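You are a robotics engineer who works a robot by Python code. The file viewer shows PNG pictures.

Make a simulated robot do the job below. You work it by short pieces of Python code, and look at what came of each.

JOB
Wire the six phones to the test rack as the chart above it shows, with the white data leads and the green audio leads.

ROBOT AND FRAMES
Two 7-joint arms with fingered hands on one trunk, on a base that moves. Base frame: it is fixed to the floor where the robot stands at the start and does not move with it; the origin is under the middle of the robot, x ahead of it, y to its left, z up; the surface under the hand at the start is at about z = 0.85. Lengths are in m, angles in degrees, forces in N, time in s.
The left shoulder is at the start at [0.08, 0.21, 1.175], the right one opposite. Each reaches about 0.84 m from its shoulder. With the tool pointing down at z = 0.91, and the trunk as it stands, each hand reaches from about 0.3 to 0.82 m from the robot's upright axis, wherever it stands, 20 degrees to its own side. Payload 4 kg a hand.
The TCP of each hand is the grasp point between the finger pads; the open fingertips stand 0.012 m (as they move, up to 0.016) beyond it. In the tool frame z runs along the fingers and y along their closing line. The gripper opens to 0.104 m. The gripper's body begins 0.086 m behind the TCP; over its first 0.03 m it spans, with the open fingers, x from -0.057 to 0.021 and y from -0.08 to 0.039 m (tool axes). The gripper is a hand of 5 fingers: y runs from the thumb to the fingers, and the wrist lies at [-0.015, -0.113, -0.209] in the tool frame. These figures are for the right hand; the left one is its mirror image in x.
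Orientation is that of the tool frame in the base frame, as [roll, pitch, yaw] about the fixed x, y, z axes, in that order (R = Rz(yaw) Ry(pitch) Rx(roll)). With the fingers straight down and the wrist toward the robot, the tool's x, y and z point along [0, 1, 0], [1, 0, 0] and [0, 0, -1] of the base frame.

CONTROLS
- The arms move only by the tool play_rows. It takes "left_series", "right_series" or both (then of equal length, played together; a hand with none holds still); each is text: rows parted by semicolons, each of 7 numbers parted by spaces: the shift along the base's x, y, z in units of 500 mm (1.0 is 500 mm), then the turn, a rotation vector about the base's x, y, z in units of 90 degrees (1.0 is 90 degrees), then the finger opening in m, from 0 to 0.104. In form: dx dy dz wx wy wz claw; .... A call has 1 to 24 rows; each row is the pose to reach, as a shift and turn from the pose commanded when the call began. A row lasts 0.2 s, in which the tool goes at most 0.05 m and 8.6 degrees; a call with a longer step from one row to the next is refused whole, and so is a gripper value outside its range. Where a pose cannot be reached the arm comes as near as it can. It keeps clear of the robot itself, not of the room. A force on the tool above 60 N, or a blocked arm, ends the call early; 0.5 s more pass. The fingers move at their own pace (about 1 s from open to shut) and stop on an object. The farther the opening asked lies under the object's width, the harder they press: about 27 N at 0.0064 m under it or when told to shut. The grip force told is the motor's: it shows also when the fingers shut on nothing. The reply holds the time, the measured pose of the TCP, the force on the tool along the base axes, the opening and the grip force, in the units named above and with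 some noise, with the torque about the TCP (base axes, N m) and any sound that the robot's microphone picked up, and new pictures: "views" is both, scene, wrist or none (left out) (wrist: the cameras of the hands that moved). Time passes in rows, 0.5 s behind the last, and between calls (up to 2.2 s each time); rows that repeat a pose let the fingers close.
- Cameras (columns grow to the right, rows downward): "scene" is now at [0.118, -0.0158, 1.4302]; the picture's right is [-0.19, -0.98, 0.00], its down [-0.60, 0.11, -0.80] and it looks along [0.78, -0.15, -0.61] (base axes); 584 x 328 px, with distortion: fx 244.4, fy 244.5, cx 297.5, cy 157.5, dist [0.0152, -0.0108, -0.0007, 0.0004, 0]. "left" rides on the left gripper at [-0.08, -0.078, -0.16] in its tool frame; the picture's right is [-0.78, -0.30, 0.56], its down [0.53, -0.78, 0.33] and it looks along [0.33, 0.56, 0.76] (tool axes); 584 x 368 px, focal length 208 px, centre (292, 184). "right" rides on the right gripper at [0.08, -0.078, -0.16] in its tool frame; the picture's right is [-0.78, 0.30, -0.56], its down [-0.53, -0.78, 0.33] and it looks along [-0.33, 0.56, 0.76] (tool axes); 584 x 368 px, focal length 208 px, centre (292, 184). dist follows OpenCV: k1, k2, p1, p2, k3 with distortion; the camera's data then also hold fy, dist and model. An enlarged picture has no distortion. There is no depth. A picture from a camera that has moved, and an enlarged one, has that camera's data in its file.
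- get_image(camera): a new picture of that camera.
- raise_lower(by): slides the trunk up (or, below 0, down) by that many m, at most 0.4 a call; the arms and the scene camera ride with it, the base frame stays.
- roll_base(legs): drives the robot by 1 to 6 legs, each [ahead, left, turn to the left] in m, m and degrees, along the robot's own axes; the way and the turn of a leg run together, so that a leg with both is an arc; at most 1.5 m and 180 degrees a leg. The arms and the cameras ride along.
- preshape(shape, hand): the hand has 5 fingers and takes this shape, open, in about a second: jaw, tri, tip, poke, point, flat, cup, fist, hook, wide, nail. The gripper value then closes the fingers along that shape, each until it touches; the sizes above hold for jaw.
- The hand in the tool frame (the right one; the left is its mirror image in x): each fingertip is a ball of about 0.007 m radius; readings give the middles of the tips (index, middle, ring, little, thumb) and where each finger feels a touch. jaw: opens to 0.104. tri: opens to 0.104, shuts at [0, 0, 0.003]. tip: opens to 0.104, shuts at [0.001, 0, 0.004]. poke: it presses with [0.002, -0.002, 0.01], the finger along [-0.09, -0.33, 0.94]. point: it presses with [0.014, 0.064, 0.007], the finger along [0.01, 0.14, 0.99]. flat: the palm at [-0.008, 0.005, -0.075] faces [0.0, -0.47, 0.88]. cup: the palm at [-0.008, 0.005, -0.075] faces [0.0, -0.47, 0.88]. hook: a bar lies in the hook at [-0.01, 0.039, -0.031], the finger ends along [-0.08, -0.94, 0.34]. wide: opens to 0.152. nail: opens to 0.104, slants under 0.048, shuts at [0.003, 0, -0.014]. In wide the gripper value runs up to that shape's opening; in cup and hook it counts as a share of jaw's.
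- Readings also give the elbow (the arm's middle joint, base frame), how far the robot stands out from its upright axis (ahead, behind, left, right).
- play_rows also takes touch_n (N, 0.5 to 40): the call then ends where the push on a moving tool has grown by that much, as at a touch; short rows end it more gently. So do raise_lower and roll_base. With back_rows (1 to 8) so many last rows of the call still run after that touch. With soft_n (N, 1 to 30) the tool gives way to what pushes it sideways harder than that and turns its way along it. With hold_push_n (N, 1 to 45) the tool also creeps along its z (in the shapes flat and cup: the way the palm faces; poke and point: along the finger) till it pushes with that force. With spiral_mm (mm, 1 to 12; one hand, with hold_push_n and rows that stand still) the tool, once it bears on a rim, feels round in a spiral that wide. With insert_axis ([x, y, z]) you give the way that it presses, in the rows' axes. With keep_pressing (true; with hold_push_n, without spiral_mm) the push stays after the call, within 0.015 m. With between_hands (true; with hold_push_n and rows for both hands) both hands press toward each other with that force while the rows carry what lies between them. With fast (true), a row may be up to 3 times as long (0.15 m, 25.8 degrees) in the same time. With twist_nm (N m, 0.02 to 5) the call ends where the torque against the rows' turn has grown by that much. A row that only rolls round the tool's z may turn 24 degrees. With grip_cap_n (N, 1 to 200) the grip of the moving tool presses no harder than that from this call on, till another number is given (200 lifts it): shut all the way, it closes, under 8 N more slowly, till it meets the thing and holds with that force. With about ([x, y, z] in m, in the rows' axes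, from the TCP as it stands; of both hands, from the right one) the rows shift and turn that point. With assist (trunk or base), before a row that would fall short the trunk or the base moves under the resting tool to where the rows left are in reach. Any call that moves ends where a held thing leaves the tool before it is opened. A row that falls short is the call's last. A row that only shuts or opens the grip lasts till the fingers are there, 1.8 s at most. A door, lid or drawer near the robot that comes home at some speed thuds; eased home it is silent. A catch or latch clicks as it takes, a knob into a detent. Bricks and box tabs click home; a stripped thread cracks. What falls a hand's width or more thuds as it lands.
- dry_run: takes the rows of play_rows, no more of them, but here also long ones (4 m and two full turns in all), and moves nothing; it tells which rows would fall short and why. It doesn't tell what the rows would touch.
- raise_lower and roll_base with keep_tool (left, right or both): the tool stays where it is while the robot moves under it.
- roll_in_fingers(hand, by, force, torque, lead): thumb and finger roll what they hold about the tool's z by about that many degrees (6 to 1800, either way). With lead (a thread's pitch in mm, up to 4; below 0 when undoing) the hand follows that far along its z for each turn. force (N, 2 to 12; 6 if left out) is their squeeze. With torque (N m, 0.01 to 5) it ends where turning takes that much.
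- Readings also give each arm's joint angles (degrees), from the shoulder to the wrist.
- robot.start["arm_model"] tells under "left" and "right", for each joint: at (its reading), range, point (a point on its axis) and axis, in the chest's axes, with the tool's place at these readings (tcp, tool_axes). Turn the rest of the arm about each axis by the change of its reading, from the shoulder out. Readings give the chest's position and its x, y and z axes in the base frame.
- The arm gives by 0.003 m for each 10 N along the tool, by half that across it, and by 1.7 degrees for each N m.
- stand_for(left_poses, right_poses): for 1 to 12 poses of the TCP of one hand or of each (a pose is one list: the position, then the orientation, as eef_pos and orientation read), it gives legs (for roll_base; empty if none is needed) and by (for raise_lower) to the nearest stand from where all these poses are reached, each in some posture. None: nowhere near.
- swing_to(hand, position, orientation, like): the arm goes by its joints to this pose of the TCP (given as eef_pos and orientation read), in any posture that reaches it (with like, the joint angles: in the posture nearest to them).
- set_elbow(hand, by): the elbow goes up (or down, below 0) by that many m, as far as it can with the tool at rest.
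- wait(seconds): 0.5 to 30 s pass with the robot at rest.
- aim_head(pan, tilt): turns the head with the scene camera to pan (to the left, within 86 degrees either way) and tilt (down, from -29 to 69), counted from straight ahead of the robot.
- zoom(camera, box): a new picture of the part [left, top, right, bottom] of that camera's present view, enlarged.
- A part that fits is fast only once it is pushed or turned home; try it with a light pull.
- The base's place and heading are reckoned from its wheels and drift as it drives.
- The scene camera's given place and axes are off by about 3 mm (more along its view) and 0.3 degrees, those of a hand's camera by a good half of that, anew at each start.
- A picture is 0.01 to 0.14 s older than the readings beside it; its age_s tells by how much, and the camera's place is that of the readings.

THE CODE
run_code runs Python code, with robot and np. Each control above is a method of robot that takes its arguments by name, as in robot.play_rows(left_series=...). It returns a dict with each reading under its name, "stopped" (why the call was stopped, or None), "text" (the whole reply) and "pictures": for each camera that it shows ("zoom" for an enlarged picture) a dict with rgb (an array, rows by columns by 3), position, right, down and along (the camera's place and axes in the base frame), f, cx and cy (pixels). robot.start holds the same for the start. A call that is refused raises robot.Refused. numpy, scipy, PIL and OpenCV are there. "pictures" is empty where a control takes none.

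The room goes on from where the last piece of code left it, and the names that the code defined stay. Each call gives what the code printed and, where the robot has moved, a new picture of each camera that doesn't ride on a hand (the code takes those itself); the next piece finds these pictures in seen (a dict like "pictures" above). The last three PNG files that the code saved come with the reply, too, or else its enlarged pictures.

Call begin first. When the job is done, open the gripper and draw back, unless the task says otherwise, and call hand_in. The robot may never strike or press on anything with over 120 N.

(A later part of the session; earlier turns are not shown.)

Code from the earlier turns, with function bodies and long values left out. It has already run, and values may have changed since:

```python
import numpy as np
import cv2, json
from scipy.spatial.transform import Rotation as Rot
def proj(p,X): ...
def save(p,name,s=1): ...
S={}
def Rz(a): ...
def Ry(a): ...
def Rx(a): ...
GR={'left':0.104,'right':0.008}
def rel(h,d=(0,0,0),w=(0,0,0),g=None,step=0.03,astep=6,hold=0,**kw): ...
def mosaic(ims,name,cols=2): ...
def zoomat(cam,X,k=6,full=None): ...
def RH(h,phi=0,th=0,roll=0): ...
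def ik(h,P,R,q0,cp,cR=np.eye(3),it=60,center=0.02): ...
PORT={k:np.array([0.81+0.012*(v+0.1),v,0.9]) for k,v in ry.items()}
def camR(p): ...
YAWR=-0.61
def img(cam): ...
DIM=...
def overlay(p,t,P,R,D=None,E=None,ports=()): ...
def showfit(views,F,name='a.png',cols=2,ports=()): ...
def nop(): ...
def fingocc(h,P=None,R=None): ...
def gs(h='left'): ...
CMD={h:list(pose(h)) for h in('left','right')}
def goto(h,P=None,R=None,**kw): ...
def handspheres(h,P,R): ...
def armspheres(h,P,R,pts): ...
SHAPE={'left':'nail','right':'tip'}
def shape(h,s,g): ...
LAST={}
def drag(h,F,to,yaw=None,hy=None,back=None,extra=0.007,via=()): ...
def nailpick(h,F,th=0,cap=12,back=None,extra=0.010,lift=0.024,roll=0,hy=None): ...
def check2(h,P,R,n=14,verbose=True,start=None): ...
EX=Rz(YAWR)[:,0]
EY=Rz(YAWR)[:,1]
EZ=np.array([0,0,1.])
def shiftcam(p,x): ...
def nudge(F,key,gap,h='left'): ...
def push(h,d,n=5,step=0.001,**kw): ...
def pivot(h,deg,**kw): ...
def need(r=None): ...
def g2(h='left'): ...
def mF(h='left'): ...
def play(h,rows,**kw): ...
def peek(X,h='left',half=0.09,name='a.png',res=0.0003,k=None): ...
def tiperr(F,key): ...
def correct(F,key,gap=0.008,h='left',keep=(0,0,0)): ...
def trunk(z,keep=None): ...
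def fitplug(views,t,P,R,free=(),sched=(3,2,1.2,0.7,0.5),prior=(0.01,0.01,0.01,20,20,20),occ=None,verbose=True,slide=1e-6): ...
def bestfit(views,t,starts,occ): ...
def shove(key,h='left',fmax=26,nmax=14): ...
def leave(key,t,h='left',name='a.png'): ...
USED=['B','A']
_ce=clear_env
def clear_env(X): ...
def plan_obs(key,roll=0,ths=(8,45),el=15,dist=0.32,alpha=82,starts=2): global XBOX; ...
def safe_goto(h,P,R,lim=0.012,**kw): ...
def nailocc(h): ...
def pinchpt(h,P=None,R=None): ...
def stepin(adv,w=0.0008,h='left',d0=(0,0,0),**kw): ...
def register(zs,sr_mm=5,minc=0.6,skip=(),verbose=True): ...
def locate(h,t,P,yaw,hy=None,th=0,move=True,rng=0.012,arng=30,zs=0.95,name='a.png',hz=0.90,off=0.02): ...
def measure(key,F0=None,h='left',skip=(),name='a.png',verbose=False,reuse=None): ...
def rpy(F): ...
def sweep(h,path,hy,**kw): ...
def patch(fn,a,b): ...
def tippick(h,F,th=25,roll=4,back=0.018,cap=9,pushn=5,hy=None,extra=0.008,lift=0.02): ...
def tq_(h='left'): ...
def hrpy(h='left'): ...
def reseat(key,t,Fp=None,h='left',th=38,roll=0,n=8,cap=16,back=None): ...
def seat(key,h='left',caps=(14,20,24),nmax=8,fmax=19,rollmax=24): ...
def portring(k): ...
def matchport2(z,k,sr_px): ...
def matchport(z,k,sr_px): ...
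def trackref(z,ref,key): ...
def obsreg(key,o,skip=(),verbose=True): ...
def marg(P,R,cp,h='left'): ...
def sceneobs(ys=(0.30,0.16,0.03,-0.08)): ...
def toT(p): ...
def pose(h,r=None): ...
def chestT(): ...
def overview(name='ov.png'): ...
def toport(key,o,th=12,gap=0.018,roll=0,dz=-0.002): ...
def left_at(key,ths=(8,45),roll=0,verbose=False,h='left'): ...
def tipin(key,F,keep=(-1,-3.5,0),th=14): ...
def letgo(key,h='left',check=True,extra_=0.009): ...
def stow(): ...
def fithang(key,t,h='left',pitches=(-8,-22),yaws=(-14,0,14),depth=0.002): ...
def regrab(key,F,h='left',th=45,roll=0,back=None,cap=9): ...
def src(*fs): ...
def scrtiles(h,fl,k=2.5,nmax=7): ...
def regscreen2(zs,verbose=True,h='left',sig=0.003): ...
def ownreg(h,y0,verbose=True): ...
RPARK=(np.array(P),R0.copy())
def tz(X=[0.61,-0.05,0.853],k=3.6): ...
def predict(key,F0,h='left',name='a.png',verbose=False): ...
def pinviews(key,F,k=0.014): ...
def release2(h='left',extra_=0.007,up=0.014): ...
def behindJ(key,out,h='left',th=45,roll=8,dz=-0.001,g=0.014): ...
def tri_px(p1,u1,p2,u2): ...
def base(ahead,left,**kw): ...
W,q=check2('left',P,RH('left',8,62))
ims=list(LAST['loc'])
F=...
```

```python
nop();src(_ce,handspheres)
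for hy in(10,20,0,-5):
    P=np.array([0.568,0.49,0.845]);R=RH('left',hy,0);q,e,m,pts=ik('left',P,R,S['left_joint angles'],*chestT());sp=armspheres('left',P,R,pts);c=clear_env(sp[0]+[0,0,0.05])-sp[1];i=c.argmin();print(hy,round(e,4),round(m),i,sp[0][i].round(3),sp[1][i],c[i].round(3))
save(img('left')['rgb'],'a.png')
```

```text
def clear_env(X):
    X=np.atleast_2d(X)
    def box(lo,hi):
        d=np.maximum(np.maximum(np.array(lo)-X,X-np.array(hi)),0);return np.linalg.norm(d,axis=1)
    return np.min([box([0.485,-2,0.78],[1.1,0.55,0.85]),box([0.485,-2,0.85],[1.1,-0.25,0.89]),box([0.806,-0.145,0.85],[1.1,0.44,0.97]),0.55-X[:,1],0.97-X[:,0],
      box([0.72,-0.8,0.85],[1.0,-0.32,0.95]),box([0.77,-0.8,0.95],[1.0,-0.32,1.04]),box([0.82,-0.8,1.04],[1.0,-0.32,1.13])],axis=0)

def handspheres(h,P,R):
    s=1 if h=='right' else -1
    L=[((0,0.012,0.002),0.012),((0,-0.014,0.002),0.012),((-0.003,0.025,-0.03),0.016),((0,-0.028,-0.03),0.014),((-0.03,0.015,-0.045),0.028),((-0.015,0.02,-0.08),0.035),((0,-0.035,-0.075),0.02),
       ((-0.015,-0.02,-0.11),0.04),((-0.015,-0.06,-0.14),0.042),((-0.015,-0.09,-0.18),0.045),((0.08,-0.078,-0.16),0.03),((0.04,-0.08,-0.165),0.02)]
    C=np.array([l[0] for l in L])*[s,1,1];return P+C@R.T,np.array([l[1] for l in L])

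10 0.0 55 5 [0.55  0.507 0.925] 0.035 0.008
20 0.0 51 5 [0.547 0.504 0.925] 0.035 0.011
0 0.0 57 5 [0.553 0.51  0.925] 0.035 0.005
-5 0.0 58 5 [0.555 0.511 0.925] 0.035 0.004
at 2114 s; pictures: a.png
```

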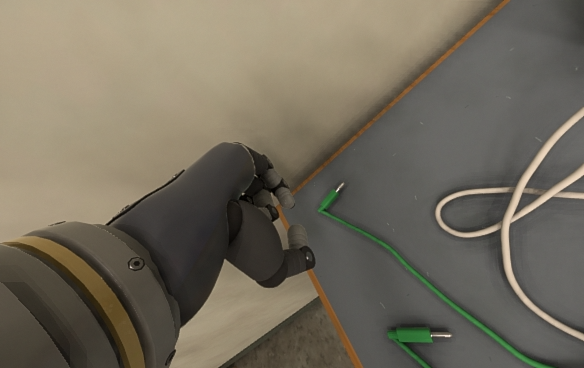

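```python
nop()
safe_goto('left',[0.548,0.47,0.90],RH('left',22,0),lim=0.005)
F=locate('left','J',[0.583,0.492],8,move=False,name=None)
ims=list(LAST['loc'])
G=F['P']-Rz(F['yaw'])[:,0]*0.015
goto('left',[G[0],0.47,0.885],step=0.01)
r=goto('left',[G[0],G[1]+0.002,0.885],step=0.003,touch_n=2);gs();print(r['stopped'])
if abs(F['P'][2]-0.854)<0.002 and not r['stopped']:
    ok=nailpick('left',F,cap=7,back=0.015,hy=F['yaw']+12,extra=0.009);ims+=LAST['pk']
    if ok:
        for P,hy in(([0.58,0.44,0.95],10),([0.63,0.28,1.0],0),([0.69,0.14,0.97],0)):
            safe_goto('left',P,RH('left',hy,8),step=0.018,lim=-0.02)
        gs();ims.append(zoomat('left',pinchpt('left'),4)['rgb'])
        trunk(1.33,keep='both')
        o=plan_obs('C',roll=(0,10),ths=(12,),el=20,dist=0.30,alpha=82,starts=4)
mosaic(ims,'a.png')
```

```text
loc [0.582  0.4921 0.854 ] 9.9 [73, 73, 59, 55, 73] [ 1.8 -0.1  9.9]
 P [0.5671 0.4917 0.8839] F [ 0.1 -1.2  0.1] w 0.0185 g 0.0 I [-0.0031, 0.017, -0.0129] T [-0.002, -0.0178, -0.0147] touch [None, None, None, None, None]
None
 P [0.564  0.4885 0.8439] F [-0.  -0.6  0.7] w 0.0183 g 0.0 I [-0.0026, 0.0165, -0.0141] T [-0.0018, -0.017, -0.0157] touch [[-0.0072, 0.0126, -0.0072], None, None, None, None]
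 P [0.5637 0.4908 0.8423] F [-0.6  0.9  2.9] w 0.0079 g 4.8 I [-0.004, 0.0097, -0.0147] T [-0.0024, -0.011, -0.0169] touch [[-0.0038, 0.0079, -0.0101], None, None, None, [-0.0031, -0.0057, -0.0138]]
 P [0.5639 0.4892 0.8655] F [-0.4 -0.   0.5] w 0.0052 g 4.6 I [-0.0033, 0.0082, -0.0137] T [-0.0038, -0.011, -0.0161] touch [[-0.0036, 0.0029, -0.0114], None, None, None, [-0.0028, -0.0062, -0.0132]]
 P [0.5639 0.4893 0.8655] F [-0.3 -0.1 -0.1] w 0.0038 g 7.1 I [-0.0033, 0.0082, -0.0137] T [-0.0031, -0.0105, -0.0152] touch [[-0.0029, 0.0034, -0.0111], None, None, None, [-0.003, -0.0064, -0.0131]]
 P [0.6918 0.1382 0.9678] F [-0.6 -0.4 -0.6] w 0.0027 g 6.6 I [-0.0047, 0.0071, -0.0143] T [-0.0029, -0.0103, -0.0142] touch [[-0.001, 0.0031, -0.0093], None, None, None, [-0.0032, -0.0059, -0.012]]
cost 2.0 a 83 e 23 D 0.37 uv [127.  80.] cl 0.035 sl 0.040 m 52 cam [ 0.757 -0.21   1.043] P [ 0.627 -0.084  0.97 ] q [  26.   52.  -95.   66.  -60.   56. -101.]
at 2134 s; pictures: scene, a.png
```

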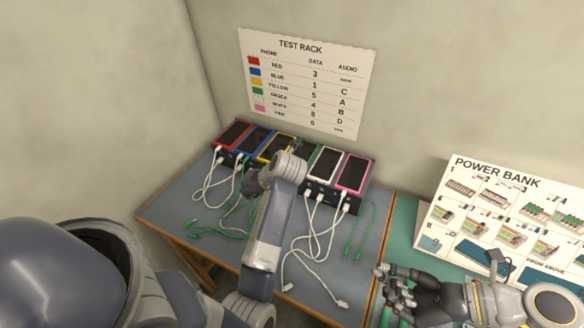

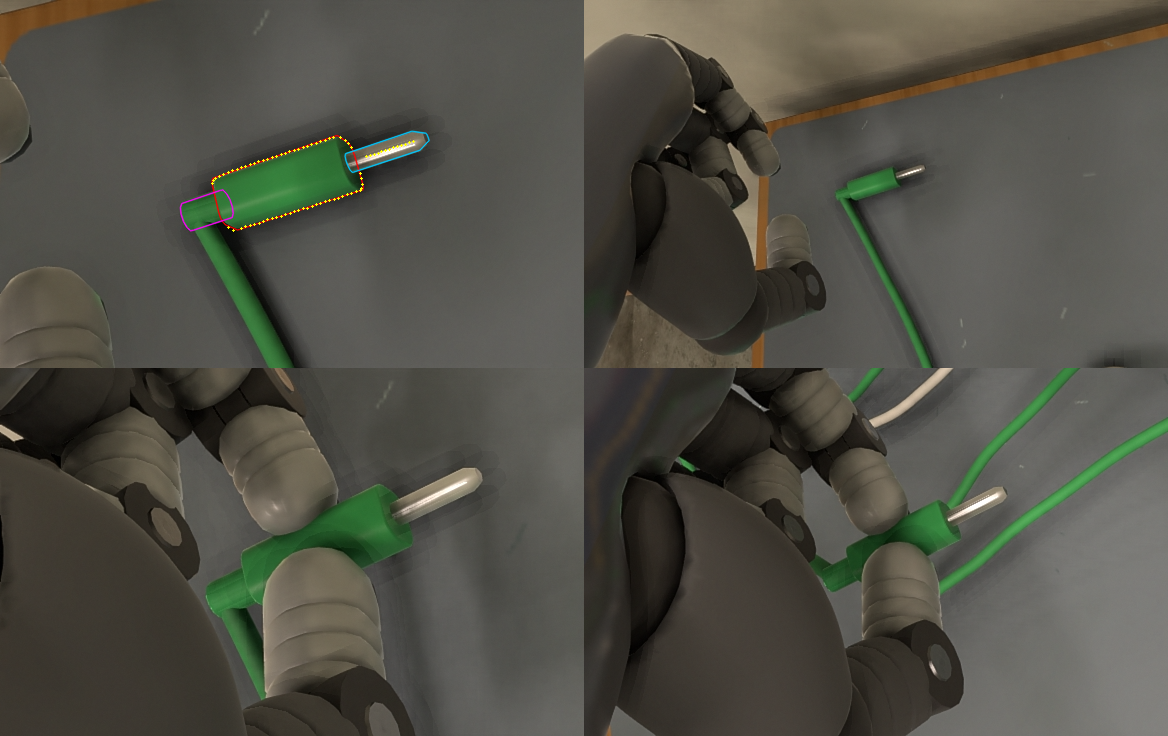

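```python
nop()
F=toport('C',o,th=12,gap=0.02,roll=8,dz=0.001)
showfit(F['views'],F,'a.png',ports=['C']);mosaic(LAST['fit'],'b.png');print(hrpy())
```

```text
P [0.7613 0.1312 0.8914] F [ 0.6 -0.3 -0.1] w 0.0029 g 7.0 I [-0.0047, 0.0071, -0.0143] T [-0.0029, -0.0103, -0.0142] touch [[-0.002, 0.0028, -0.0104], None, None, None, [-0.0028, -0.0055, -0.0121]]
reg [ 1.6  2.2  1.1 -0.2 -0.2  1.5] 2:0.12 C:0.15 D:0.16 2:0.11 C:0.14 D:0.12 yellowC:0.08 greenC:0.07 whiteC:0.05 whiteJ:0.13
regscreen [-1.  -1.8 -0.7  0.5  0.5  0.5] [156, 39, 15] [190, 190, 141] 0.11
  fit re 0 n [49, 50] [69, 66, 66] in 0.78 sl -0.1 pinch [-15.8  -1.7   0.8]  tip-port mm [-20.92  -1.64   4.98] rpy [16.9 -5.3 -2.1]
  fit re 0 n [50, 36] [66, 65, 65] in 0.85 sl -0.0 pinch [-15.7  -1.8   1. ]  tip-port mm [-21.04  -1.62   4.96] rpy [16.6 -5.6 -2.3]
[  8.2 -11.9  -2.3]
at 2138 s; pictures: scene, a.png, b.png
```

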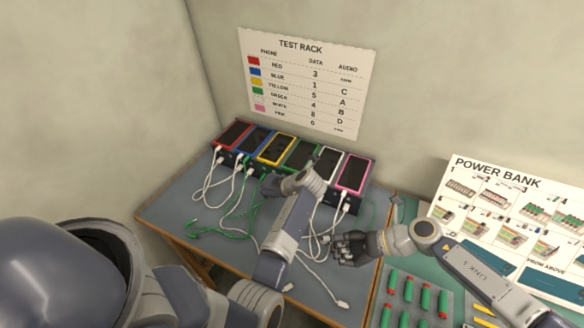

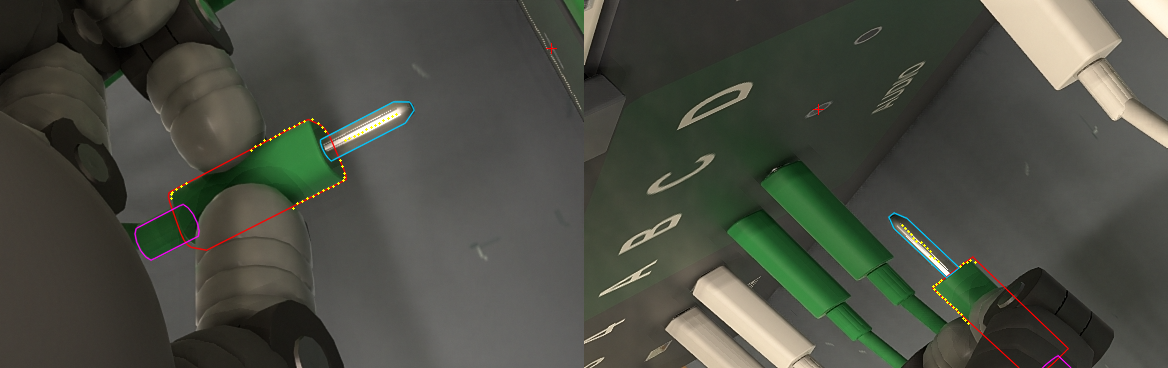

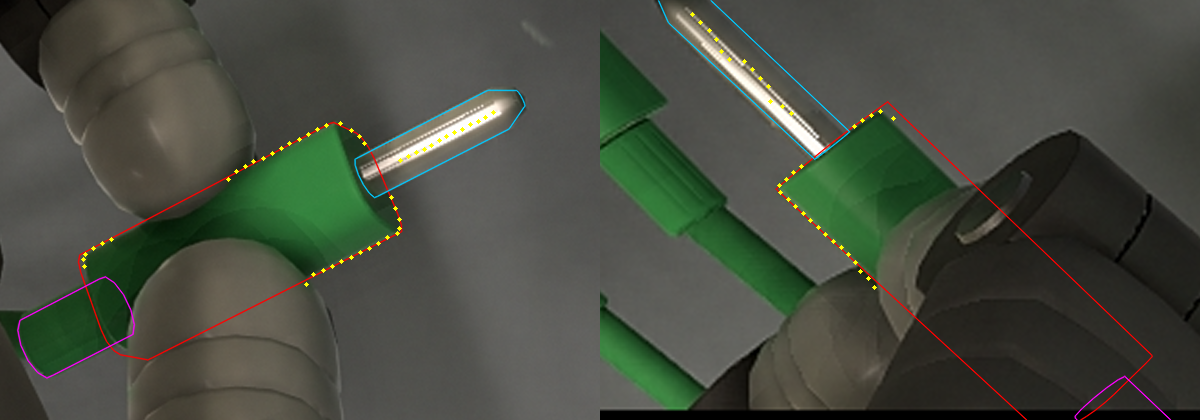

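```python
nop()
patch('measure','for r in((0,12,24) if t!="J" else (0,))','for r in((0,12,24) if t!="J" else (0,22,-22))')
correct(F,'C',0.007,keep=(0,-0.5,0));need()
F=measure('C',None,name=None,reuse=False);FJ=F
correct(F,'C',0.004,keep=(0,-0.5,0));need()
Fp=predict('C',FJ,name=None)
for i in range(3):
    nudge(Fp,'C',0.002);need();Fp=predict('C',FJ,name=None)
    if np.abs(tiperr(Fp,'C')[1:]).max()<0.0005: break
gs();print(hrpy())
mosaic(LAST['fit']+pinviews('C',Fp),'a.png')
```

```text
fit re 0 n [28, 37] [58, 58, 58] in 0.97 sl 0.2 pinch [-15.5  -3.1   1.6]  tip-port mm [-7.27 -2.55  0.04] rpy [17.3 -2.4 -3.4]
  tip-port mm [-3.04  0.51 -0.35] rpy [17.3 -0.3  0.1]
  tip-port mm [-3.27  0.25  0.34] rpy [17.3 -0.3  0.1]
 P [0.7768 0.1315 0.8883] F [-0.1  0.2 -0.9] w 0.0029 g 7.0 I [-0.0047, 0.0071, -0.0143] T [-0.003, -0.0112, -0.0149] touch [[-0.0011, 0.0032, -0.0105], None, None, None, [-0.0029, -0.0062, -0.0126]]
[ 8.2 -5.   3.4]
at 2141 s; pictures: scene, a.png
```

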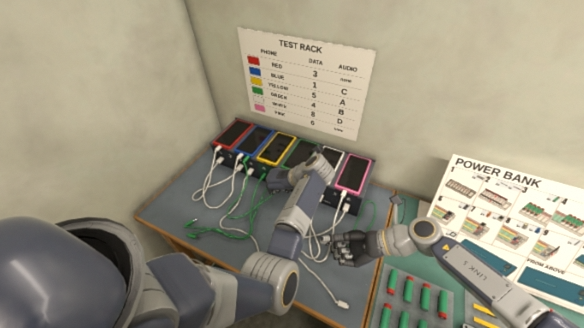

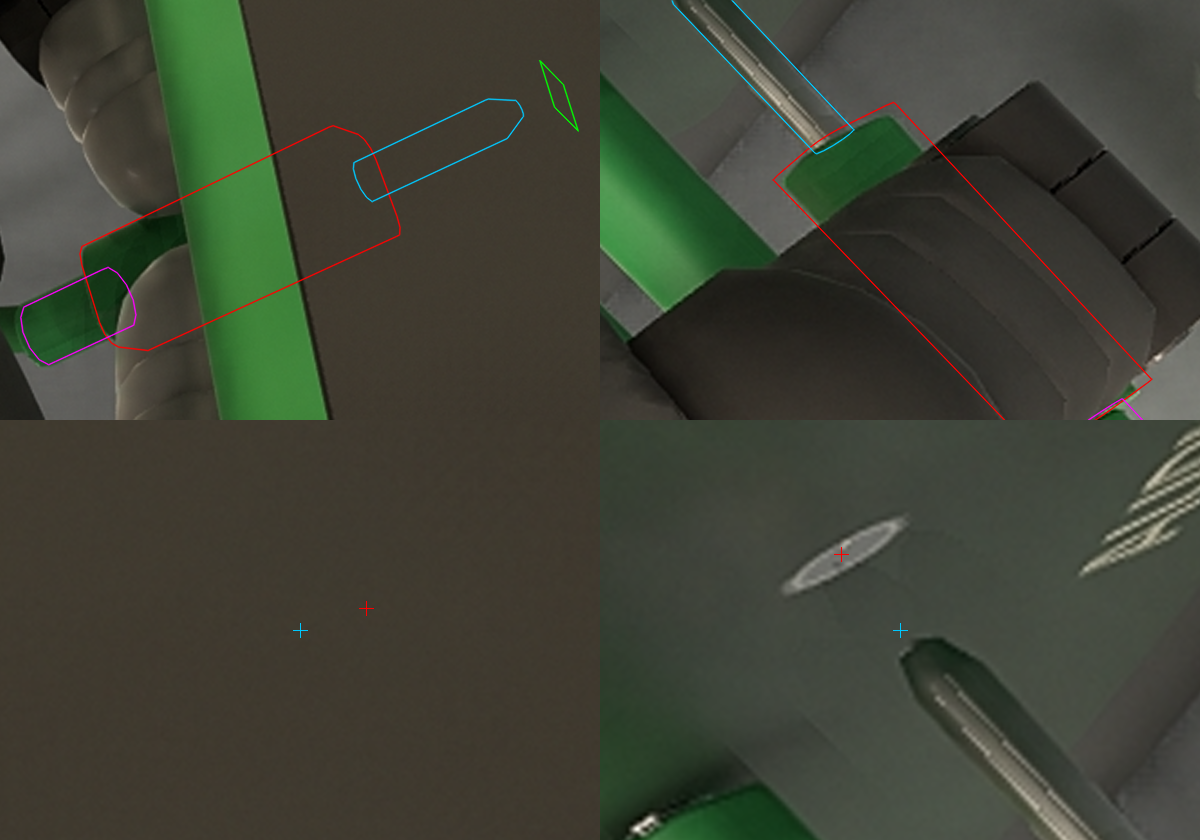

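```python
nop()
rel('left',(-0.022,0,0),step=0.008,hold=1)
F=measure('C',None,name=None,reuse=False,verbose=True);F=measure('C',F,name=None,reuse=False);FJ=F
mosaic(LAST['fit'],'a.png');print(hrpy())
```

```text
track (32, array([0.11, 1.88]))
regscreen [-0.5 -2.5 -1.5 -0.1  0.2  1.6] [142, 31, 13] [170, 169, 147] 0.11
  fit re 0 n [51, 34] [71, 71, 71] in 0.96 sl -0.6 pinch [-16.4  -1.    0.7]  tip-port mm [-24.91   0.43   0.58] rpy [18.5 -1.1  0.5]
  fit re 0 n [50, 34] [69, 69, 69] in 0.94 sl -0.6 pinch [-16.4  -1.    0.7]  tip-port mm [-24.91   0.4    0.62] rpy [18.5 -1.1  0.5]
[ 8.2 -5.   3.4]
at 2142 s; pictures: scene, a.png
```

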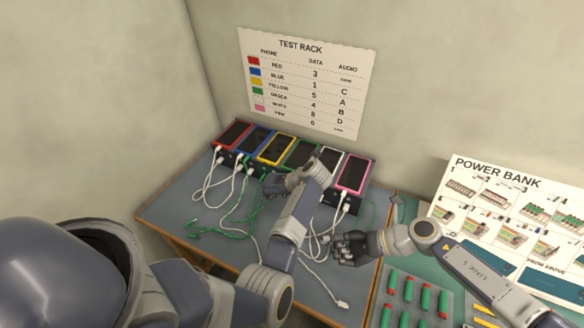

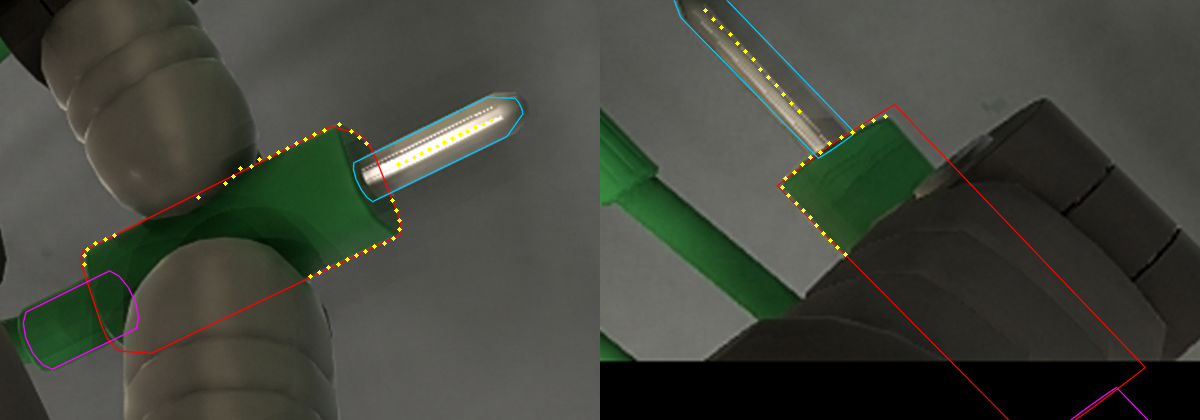

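```python
nop()
def jackaim(key,FJ,Fp,gap=0.002,dz=0.0):
    for i in range(4):
        tip=Fp['P']+Fp['R'][:,0]*0.014;rel('left',PORT[key]+[-gap,0,dz]-tip,step=0.005,hold=1);need();Fp=predict(key,FJ,name=None)
        if np.abs(tiperr(Fp,key)[1:]-[0,dz]).max()<0.0005: break
    return Fp
Fp=jackaim('C',FJ,F,gap=0.0025);ims=pinviews('C',Fp)[1:]
e=tiperr(Fp,'C');r=push('left',-e[0]+0.007,n=3);g2()
Fp=predict('C',FJ,name=None)
mosaic(ims+[LAST['fit'][1]],'a.png')
```

```text
tip-port mm [-3.03  0.38 -0.39] rpy [18.5 -1.1  0.5]
push stopped in row 11 (left hand): the force on the tool changed [] P [0.7863 0.131  0.8897] F [-1.2  0.3  0.3] w 0.003 g 7.1 I [-0.0047, 0.0071, -0.0143] T [-0.0018, -0.0112, -0.0148] touch [[-0.0013, 0.003, -0.0101], None, None, None, [-0.0024, -0.0061, -0.0121]]
 P [0.7863 0.131  0.8897] F [-1.2  0.3  0.3] T [ 0.03 -0.01  0.  ] w 0.003 g 7.1 tI [-0.0013, 0.003, -0.0101] tT [-0.0024, -0.0061, -0.0121] 
  tip-port mm [ 5.6  -0.06 -0.25] rpy [18.5 -1.2  0.5]
at 2147 s; pictures: scene, a.png
```

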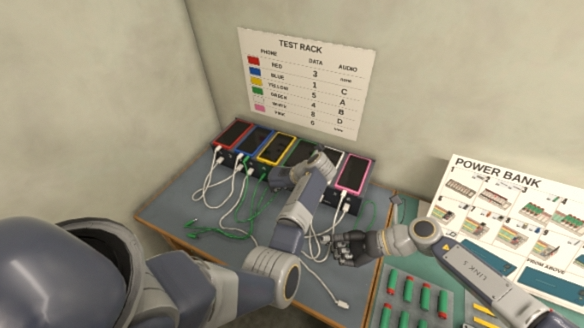

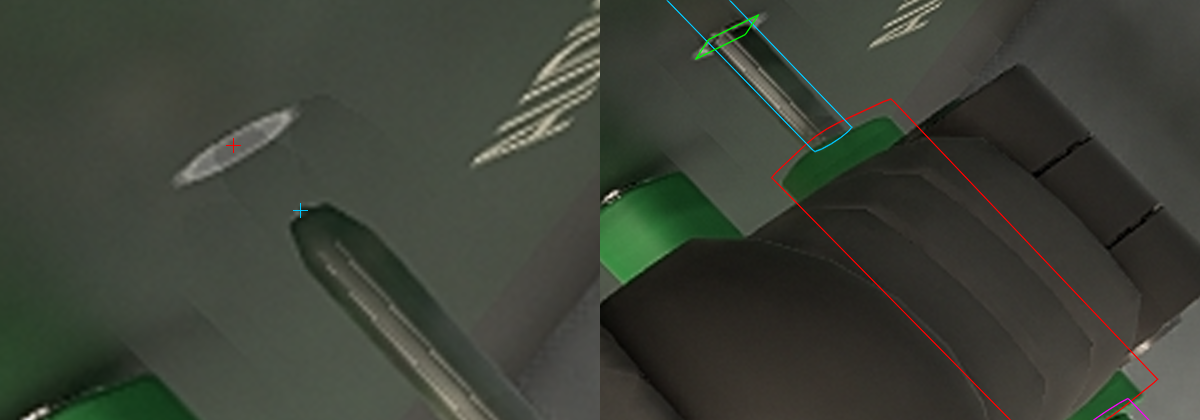

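```python
nop()
pivot('left',4);g2()
for i in range(3):
    r=stepin(0.0015,w=0.0004)
    if -mF('left')[0]>2.5: break
ims=[zoomat('right',PORT['C']-EX*0.016,6)['rgb']]
release2();gs()
def inport(key,t,out=0.007,h='left',skip=(),name='a.png',verbose=False):
    o='right' if h=='left' else 'left'
    zr=obsreg(key,o,tuple(skip)+(key,),verbose);fl,xl=ownreg(h,PORT[key][1],verbose)
    zl=shiftcam(zoomat(h,PORT[key]-EX*0.015,6,fl),xl);Pm,Rm=pose(h);dR=camR(zl)@camR(fl).T
    tr=lambda c:zl['position']+dR@(c-fl['position'])
    occ=[(tr(c),r) for c,r in (fingocc if SHAPE[h]=='tip' else nailocc)(h)]
    D0=dict(DIM[t]);DIM[t]['ls']=0.0015
    try: F,ns=bestfit([zl,zr],t,[(PORT[key]-EX*d,Rz(YAWR)@Ry(p)@Rx(r)) for d in(max(out-0.003,0),out,out+0.003) for p,r in(((0,0),(-6,0)) if t!='J' else ((-2,0),(-2,25),(-2,-25)))],occ)
    finally: DIM[t].update(D0)
    F['off']=tr(Pm)-CMD[h][0];Rr=Rz(YAWR).T;F['d']=Rr@(F['P']-PORT[key]);F['views']=[zl,zr]
    print(f"  inport {key}: face-port mm {(F['d']*1000).round(2)} rpy {Rot.from_matrix(Rr@F['R']).as_euler('xyz',degrees=True).round(1)} n {[len(e) for e in F['E']]} {ns[:3]} off {(F['off']*1000).round(1)}")
    if name: showfit([zl,zr],F,name,ports=[key])
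    return F
ims.append(zoomat('right',PORT['C']-EX*0.016,6)['rgb'])
Fi=behindJ('C',0.0065,roll=0)
mosaic(ims+LAST['ip']+[zoomat('left',PORT['C']-EX*0.03,3.5)['rgb'],zoomat('right',PORT['C']-EX*0.025,6)['rgb']],'a.png')
```

```text
P [0.7883 0.1308 0.8891] F [-1.6  0.4 -0.7] T [ 0.02 -0.02 -0.01] w 0.0028 g 7.3 tI [-0.0016, 0.0029, -0.0102] tT [-0.0033, -0.0055, -0.0118] 
  F [-2.7 -0.6 -0.2] g 7.3 T [-0.0018, -0.0112, -0.0148]  
  rel [-0.7 -0.2  0.2] None
 P [0.7654 0.1258 0.9297] F [ 0.2 -0.8 -0.4] w 0.0159 g 0.1 I [-0.0025, 0.0147, -0.0137] T [-0.0022, -0.0162, -0.0145] touch [None, None, None, None, None]
  inport C: face-port mm [-9.08 -0.77 -0.24] rpy [-6.2 -2.3  2.5] n [53, 91] [115, 109, 106] off [-0.1 -2.1 -1.9]
 P [0.7669 0.1292 0.8983] F [-1.   0.1  0.1] T [-0.03 -0.02  0.03] w 0.0 g 11.7 tI [-0.0079, 0.0019, 0.0084] tT None
at 2161 s; pictures: scene, a.png
```

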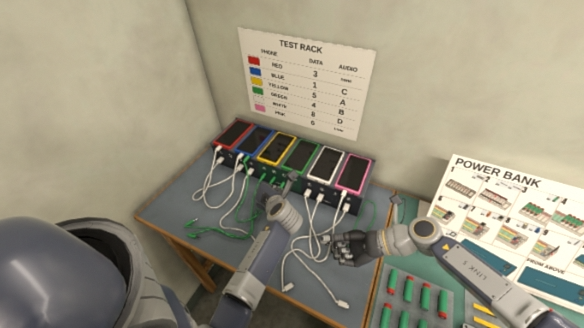

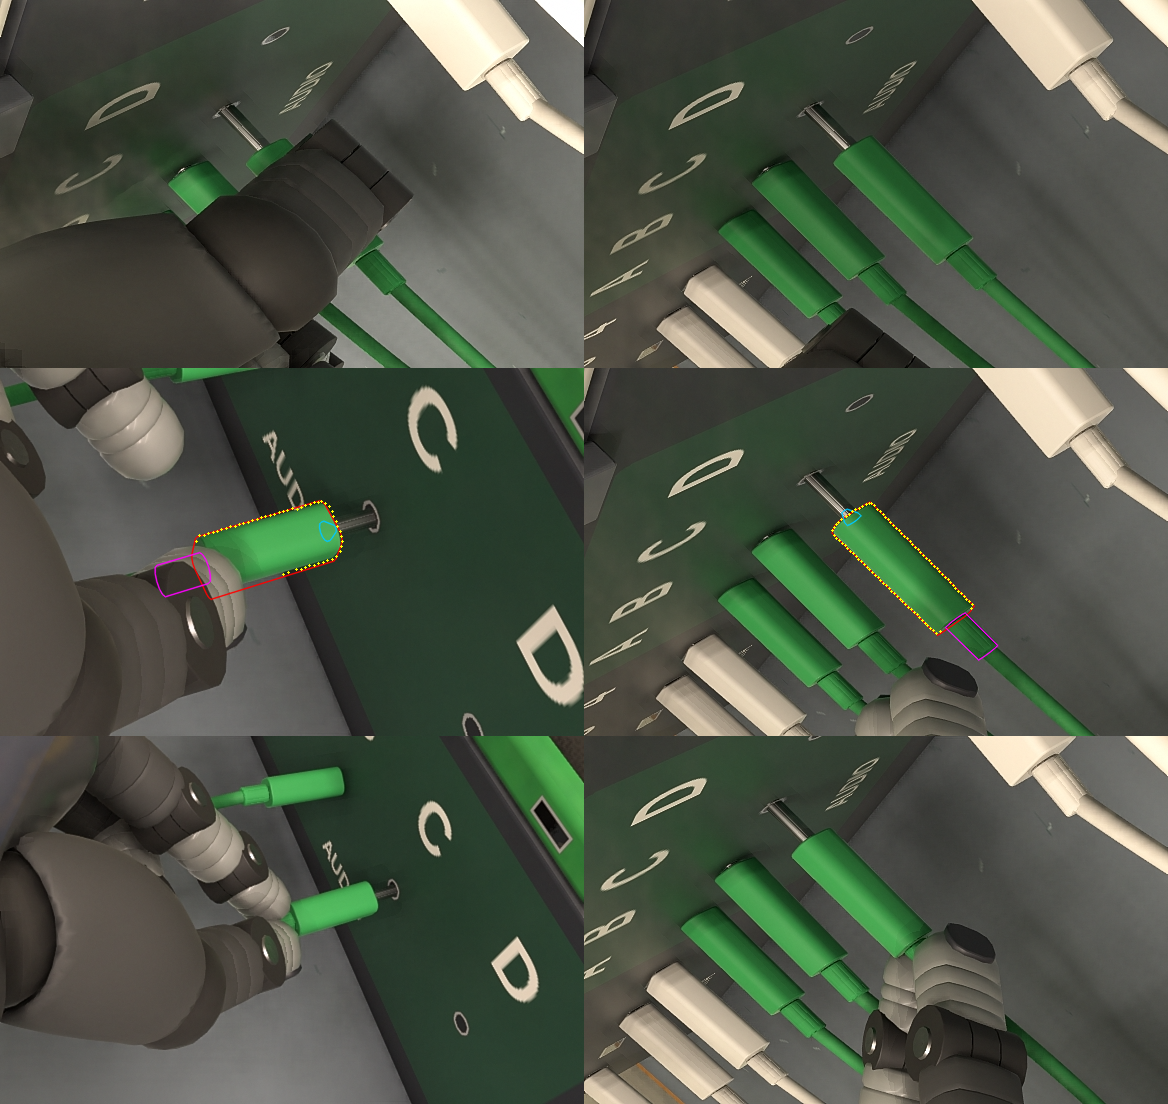

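```python
nop()
sn=shove('C',fmax=20);g2();print(sn)
mosaic([zoomat('left',PORT['C']-EX*0.02,3.5)['rgb'],zoomat('right',PORT['C']-EX*0.02,6)['rgb']],'a.png')
```

```text
F [-3.4 -0.1  0.8]  
   F [-6.2  0.3  0.6]  
   F [-12.5  -0.    1.4]  
   F [-14.8  -0.4   2.6]  
   F [-17.4  -0.5   1.8]  
   F [-16.9   0.3   1.5]  
   F [-10.5  -0.1   3.5]  
   F [-13.9  -1.    2.7]  
   >> ['heard: snap']
   F [-16.1   0.8   1.3] snap 
 P [0.7789 0.1318 0.8968] F [-16.1   0.8   1.3] T [0.03 0.04 0.03] w 0.0 g 11.4 tI [-0.0045, -0.0001, 0.0049] tT None ['snap']
True
at 2172 s; pictures: scene, a.png
```

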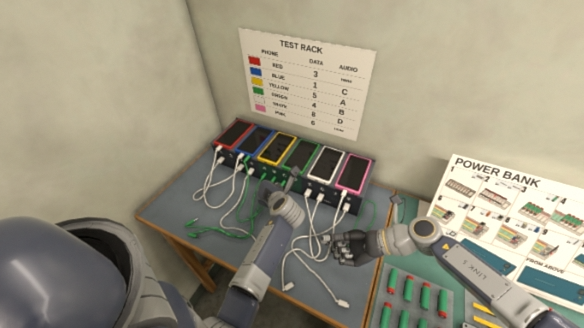

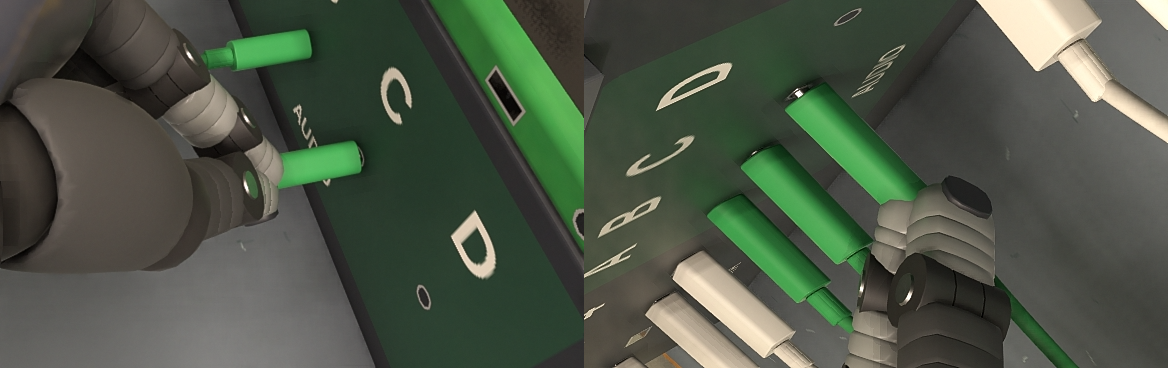

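```python
nop()
def presshome(key,h='left',f0=19,n=4,w=0.0014):
    for i in range(n):
        F_=mF(h);f=-F_@EX;lat=np.clip(np.array([0,F_[1],F_[2]-0.5])*0.0004,-0.0012,0.0012)
        adv=np.clip((f0-f)*0.0005,-0.001,0.0025);d=EX*adv+lat;g=GR[h]
        rows=[(d*0.5+EY*w,(0,0,0),g),(d+EZ*w,(0,0,0),g),(d-EY*w,(0,0,0),g),(d-EZ*w,(0,0,0),g),(d,(0,0,0),g),(d,(0,0,0),g),(d,(0,0,0),g)]
        C=CMD[h][0].copy(),CMD[h][1].copy();r=play(h,rows)
        if not r['stopped']: CMD[h]=[C[0]+d,C[1]]
        print(f"   F {mF(h).round(1)} x {pose(h)[0][0]:.4f}",r.get('heard') or '',r['stopped'] or '')
presshome('C',n=3)
mosaic([zoomat('left',PORT['C']-EX*0.01,6)['rgb'],zoomat('right',PORT['C']-EX*0.02,6)['rgb']],'a.png')
```

```text
F [-16.8  -0.1   1.2] x 0.7788  
   F [-19.   -0.6   1.1] x 0.7789  
   F [-18.7   0.6   1.6] x 0.7789
at 2176 s; pictures: scene, a.png
```

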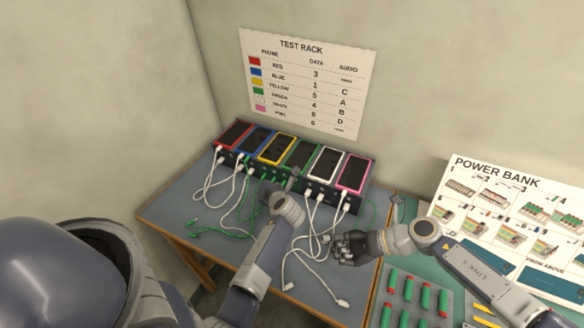

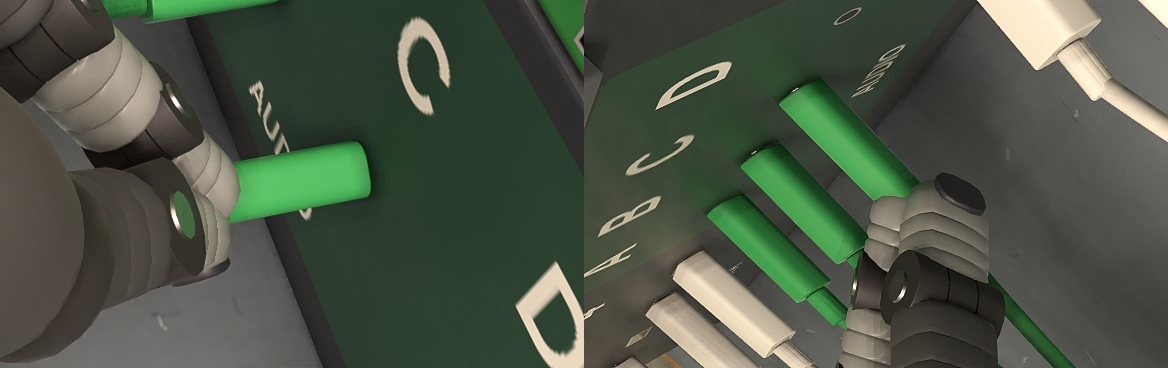

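```python
nop()
rel('left',(-0.004,0,0.0008),step=0.002,hold=2);g2()
presshome('C',f0=21,n=5,w=0.0016)
def gapview(key,cam='right',k=0.012,x=None):
    z=zoomat(cam,PORT[key]-EX*0.004,6);u=proj(z,PORT[key]-EX*0.003);ppm=z['f']/((PORT[key]-z['position'])@z['along']);s=200/(k*ppm)
    M=np.array([[s,0,200-s*u[0]],[0,s,150-s*u[1]]]);im=cv2.warpAffine(z['rgb'],M,(400,300),flags=cv2.INTER_CUBIC);cv2.putText(im,key,(5,22),0,0.7,(255,255,0),2);return im
save(np.vstack([np.hstack([gapview(k) for k in ks]) for ks in(('C','B','A'),('4','3','1'))]),'a.png')
```

```text
P [0.7787 0.1321 0.8996] F [-12.6   0.5  -0. ] T [-0.01  0.04  0.06] w 0.0 g 12.0 tI [-0.0036, 0.0012, 0.0064] tT None 
   F [-17.   -0.3   1.3] x 0.7789  
   F [-21.   -1.5   1.1] x 0.7806  
   F [-19.4  -0.4   1.4] x 0.7805  
   F [-21.2  -0.1   0.6] x 0.7806  
   F [-21.    0.3   0.8] x 0.7807
at 2185 s; pictures: scene, a.png
```

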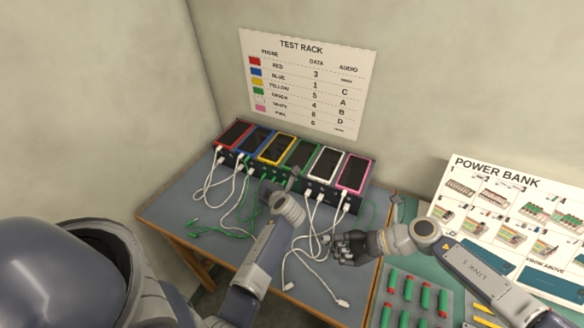

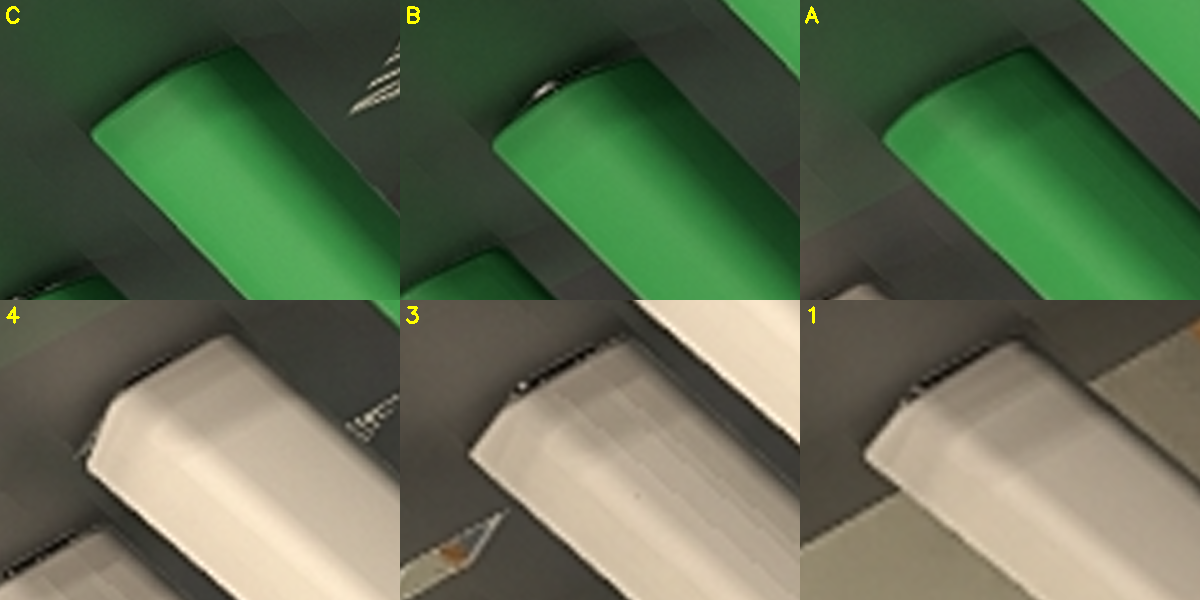

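```python
nop()
Fi=leave('C','J',name=None);USED.append('C')
TYP=lambda k:'J' if k in'ABCD' or k.endswith('J') else ('A' if k.isdigit() else 'C')
def gapfit(key,cam='right',x=None,show=False):
    t=TYP(key);f=img(cam);z=zoomat(cam,PORT[key]-EX*0.012,6,f)
    if x is None:
        z2=zoomat(cam,PORT[key]-EY*0.09+EZ*(0.025 if len(key)==1 else -0.02),3,f);x=register([z,z2],skip=tuple(USED),verbose=False)
    z=shiftcam(z,x);D0=dict(DIM[t]);DIM[t]['ls']=0.0003
    try: Fs=[fitplug([z],t,PORT[key]-EX*d,Rz(YAWR)@Ry(-1)@Rx(r),sched=(2,1.2,0.7,0.5),prior=(.003,.0001,.0005,15 if t=='J' else 2,2,0.5),occ=[],verbose=False) for d in(0,0.0015) for r in((0,25,-25) if t=='J' else (0,))]
    finally: DIM[t].update(D0)
    F=max(Fs,key=lambda F:F['score']);d=F['P']-PORT[key]
    print(key,'face-port',(d*1000).round(2),rpy(F).round(1),int(F['score']));return overlay(z,t,F['P'],F['R'],F['D'],F['E'][0]),x
f=img('right');x=register([zoomat('right',PORT['D'],6,f),zoomat('right',PORT['yellowC'],4,f),zoomat('right',PORT['2'],6,f)],skip=tuple(USED),verbose=True)
ims=[gapfit(k,x=x)[0] for k in('C','B','A','4','3','1')]
mosaic(ims,'a.png');print(S['clock'])
```

```text
inport C: face-port mm [ 0.13  0.07 -0.04] rpy [-43.1   0.    1.5] n [65, 93] [114, 113, 113] off [ 0.2 -1.6 -2.9]
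reg [ 1.6  2.1 -0.1 -1.2  0.3  1.1] D:0.10 whiteJ:0.11 2:0.08 yellowC:0.04 greenC:0.08 greenJ:0.37 2:0.13 yellowC:0.19 greenC:0.10
C face-port [0.3  0.   0.08] [-5.  -0.7 -0.2] 79
B face-port [-0.1   0.04  0.07] [-41.5  -1.   -1.9] 77
A face-port [0.31 0.   0.04] [ 0.  -0.5 -0.1] 84
4 face-port [-0.26  0.01  0.14] [-4.1 -2.2  0.5] 94
3 face-port [-0.08  0.01  0.35] [-5.3 -1.1 -2.5] 95
1 face-port [-0.06  0.01  0.32] [-3.6 -2.3 -2.2] 97
2189.7
at 2190 s; pictures: scene, a.png
```

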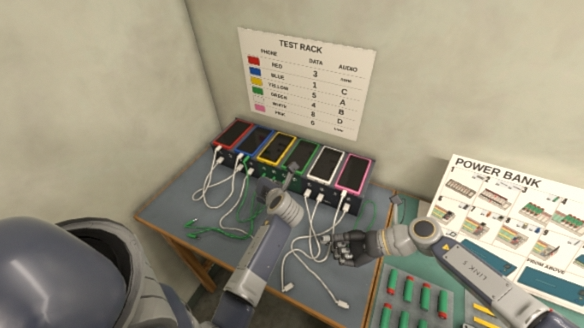

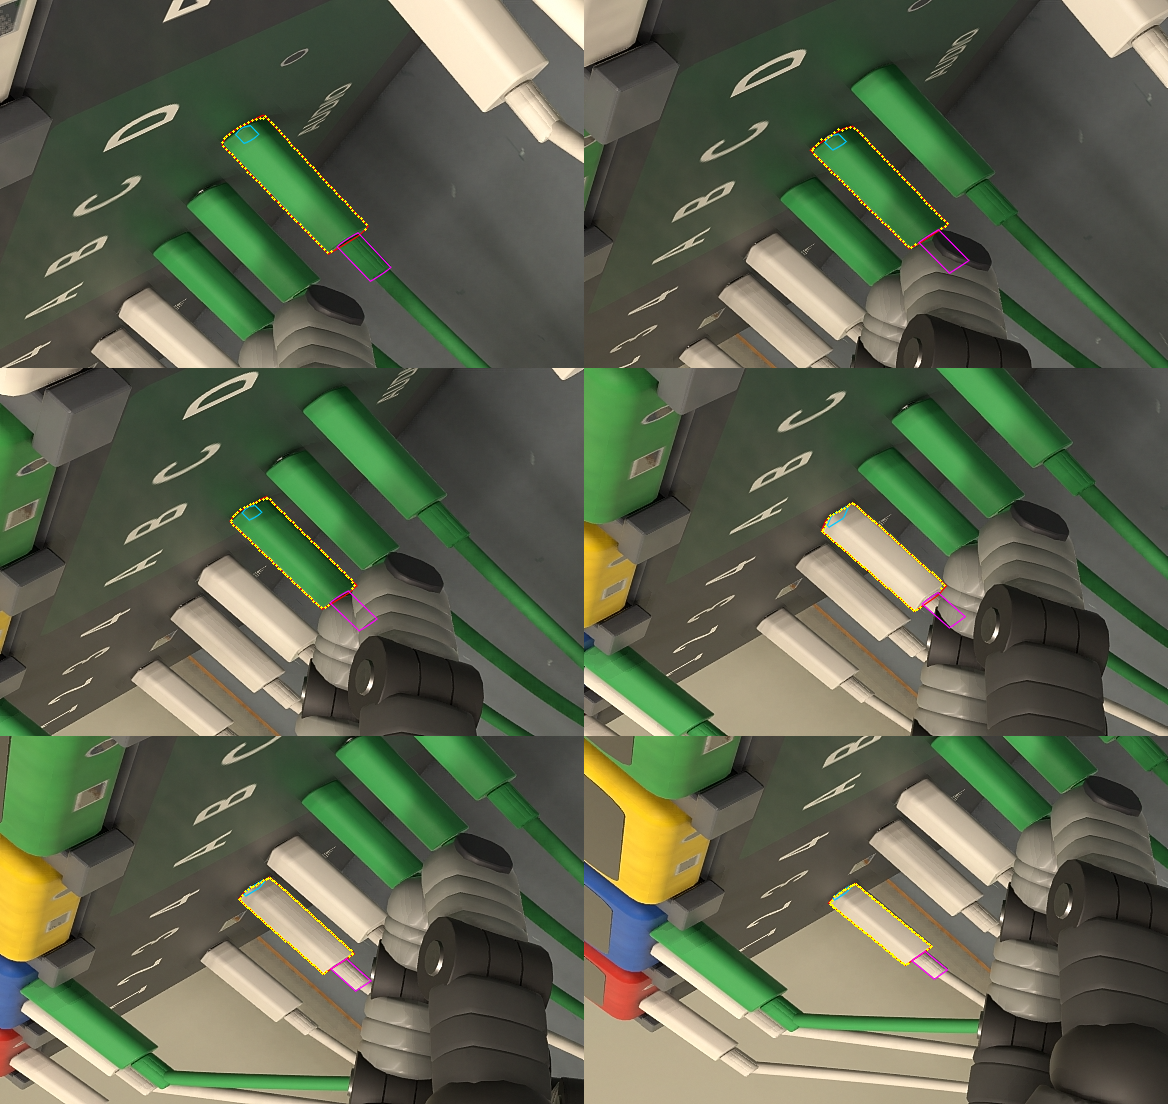

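```python
nop()
rel('left',(-0.03,0,0.03))
stow()
safe_goto('right',CMD['right'][0]+[-0.03,-0.15,0.06],CMD['right'][1])
overview()
```

```text
at 2198 s; pictures: scene, ov.png
```

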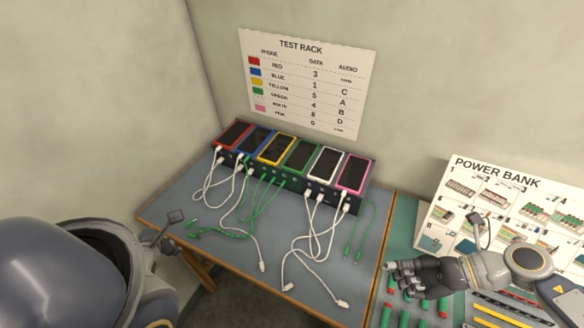

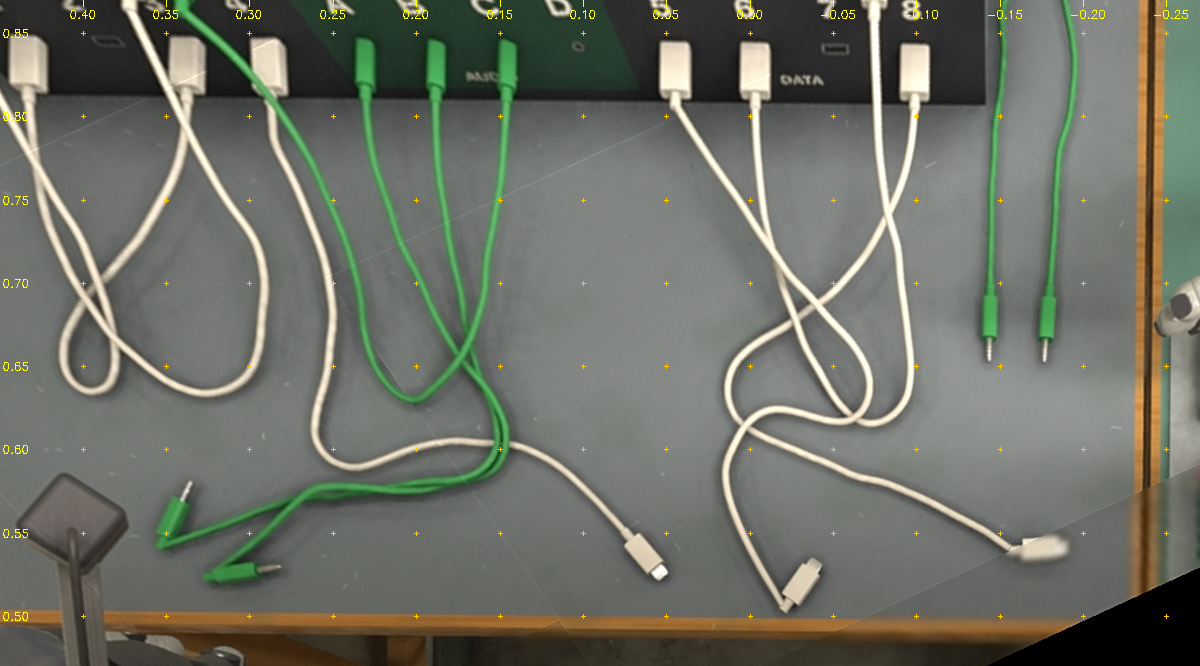

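```python
nop()
shape('left','nail',0.021)
F=locate('left','C',[0.527,-0.037],-35,hy=-47,zs=0.95)
ims=list(LAST['loc'])
if abs(F['P'][2]-0.853)<0.002:
    ok=nailpick('left',F,cap=8,back=0.0165,hy=F['yaw']-12,extra=0.008);ims+=LAST['pk']
mosaic(ims,'a.png')
```

```text
loc [ 0.53  -0.035  0.853] -35.3 [71, 71, 43, 45, 71] [  0.2  -0.2 -35.3]
 P [ 0.5156 -0.0242  0.8432] F [ 0.7 -0.4  1.5] w 0.0205 g 0.2 I [-0.0026, 0.0177, -0.0137] T [-0.0029, -0.0179, -0.0151] touch [[-0.0059, 0.0137, -0.0072], None, None, None, None]
 P [ 0.5151 -0.0248  0.8437] F [0.4 0.2 2.6] w 0.0101 g 4.7 I [-0.0034, 0.0114, -0.0142] T [-0.0033, -0.0138, -0.0145] touch [[-0.0046, 0.0078, -0.0112], None, None, None, [0.0, -0.0079, -0.0113]]
 P [ 0.5155 -0.0231  0.8656] F [0.1 0.8 0.2] w 0.0088 g 5.1 I [-0.003, 0.0098, -0.0141] T [-0.003, -0.0136, -0.0148] touch [[0.0007, 0.0049, -0.0082], None, None, None, [-0.001, -0.0073, -0.0092]]
 P [ 0.5155 -0.023   0.8654] F [-0.2  0.   0.1] w 0.0082 g 8.0 I [-0.003, 0.0098, -0.0141] T [-0.003, -0.0136, -0.0148] touch [[0.0, 0.0047, -0.0094], None, None, None, [-0.0018, -0.0074, -0.0086]]
at 2212 s; pictures: scene, a.png
```

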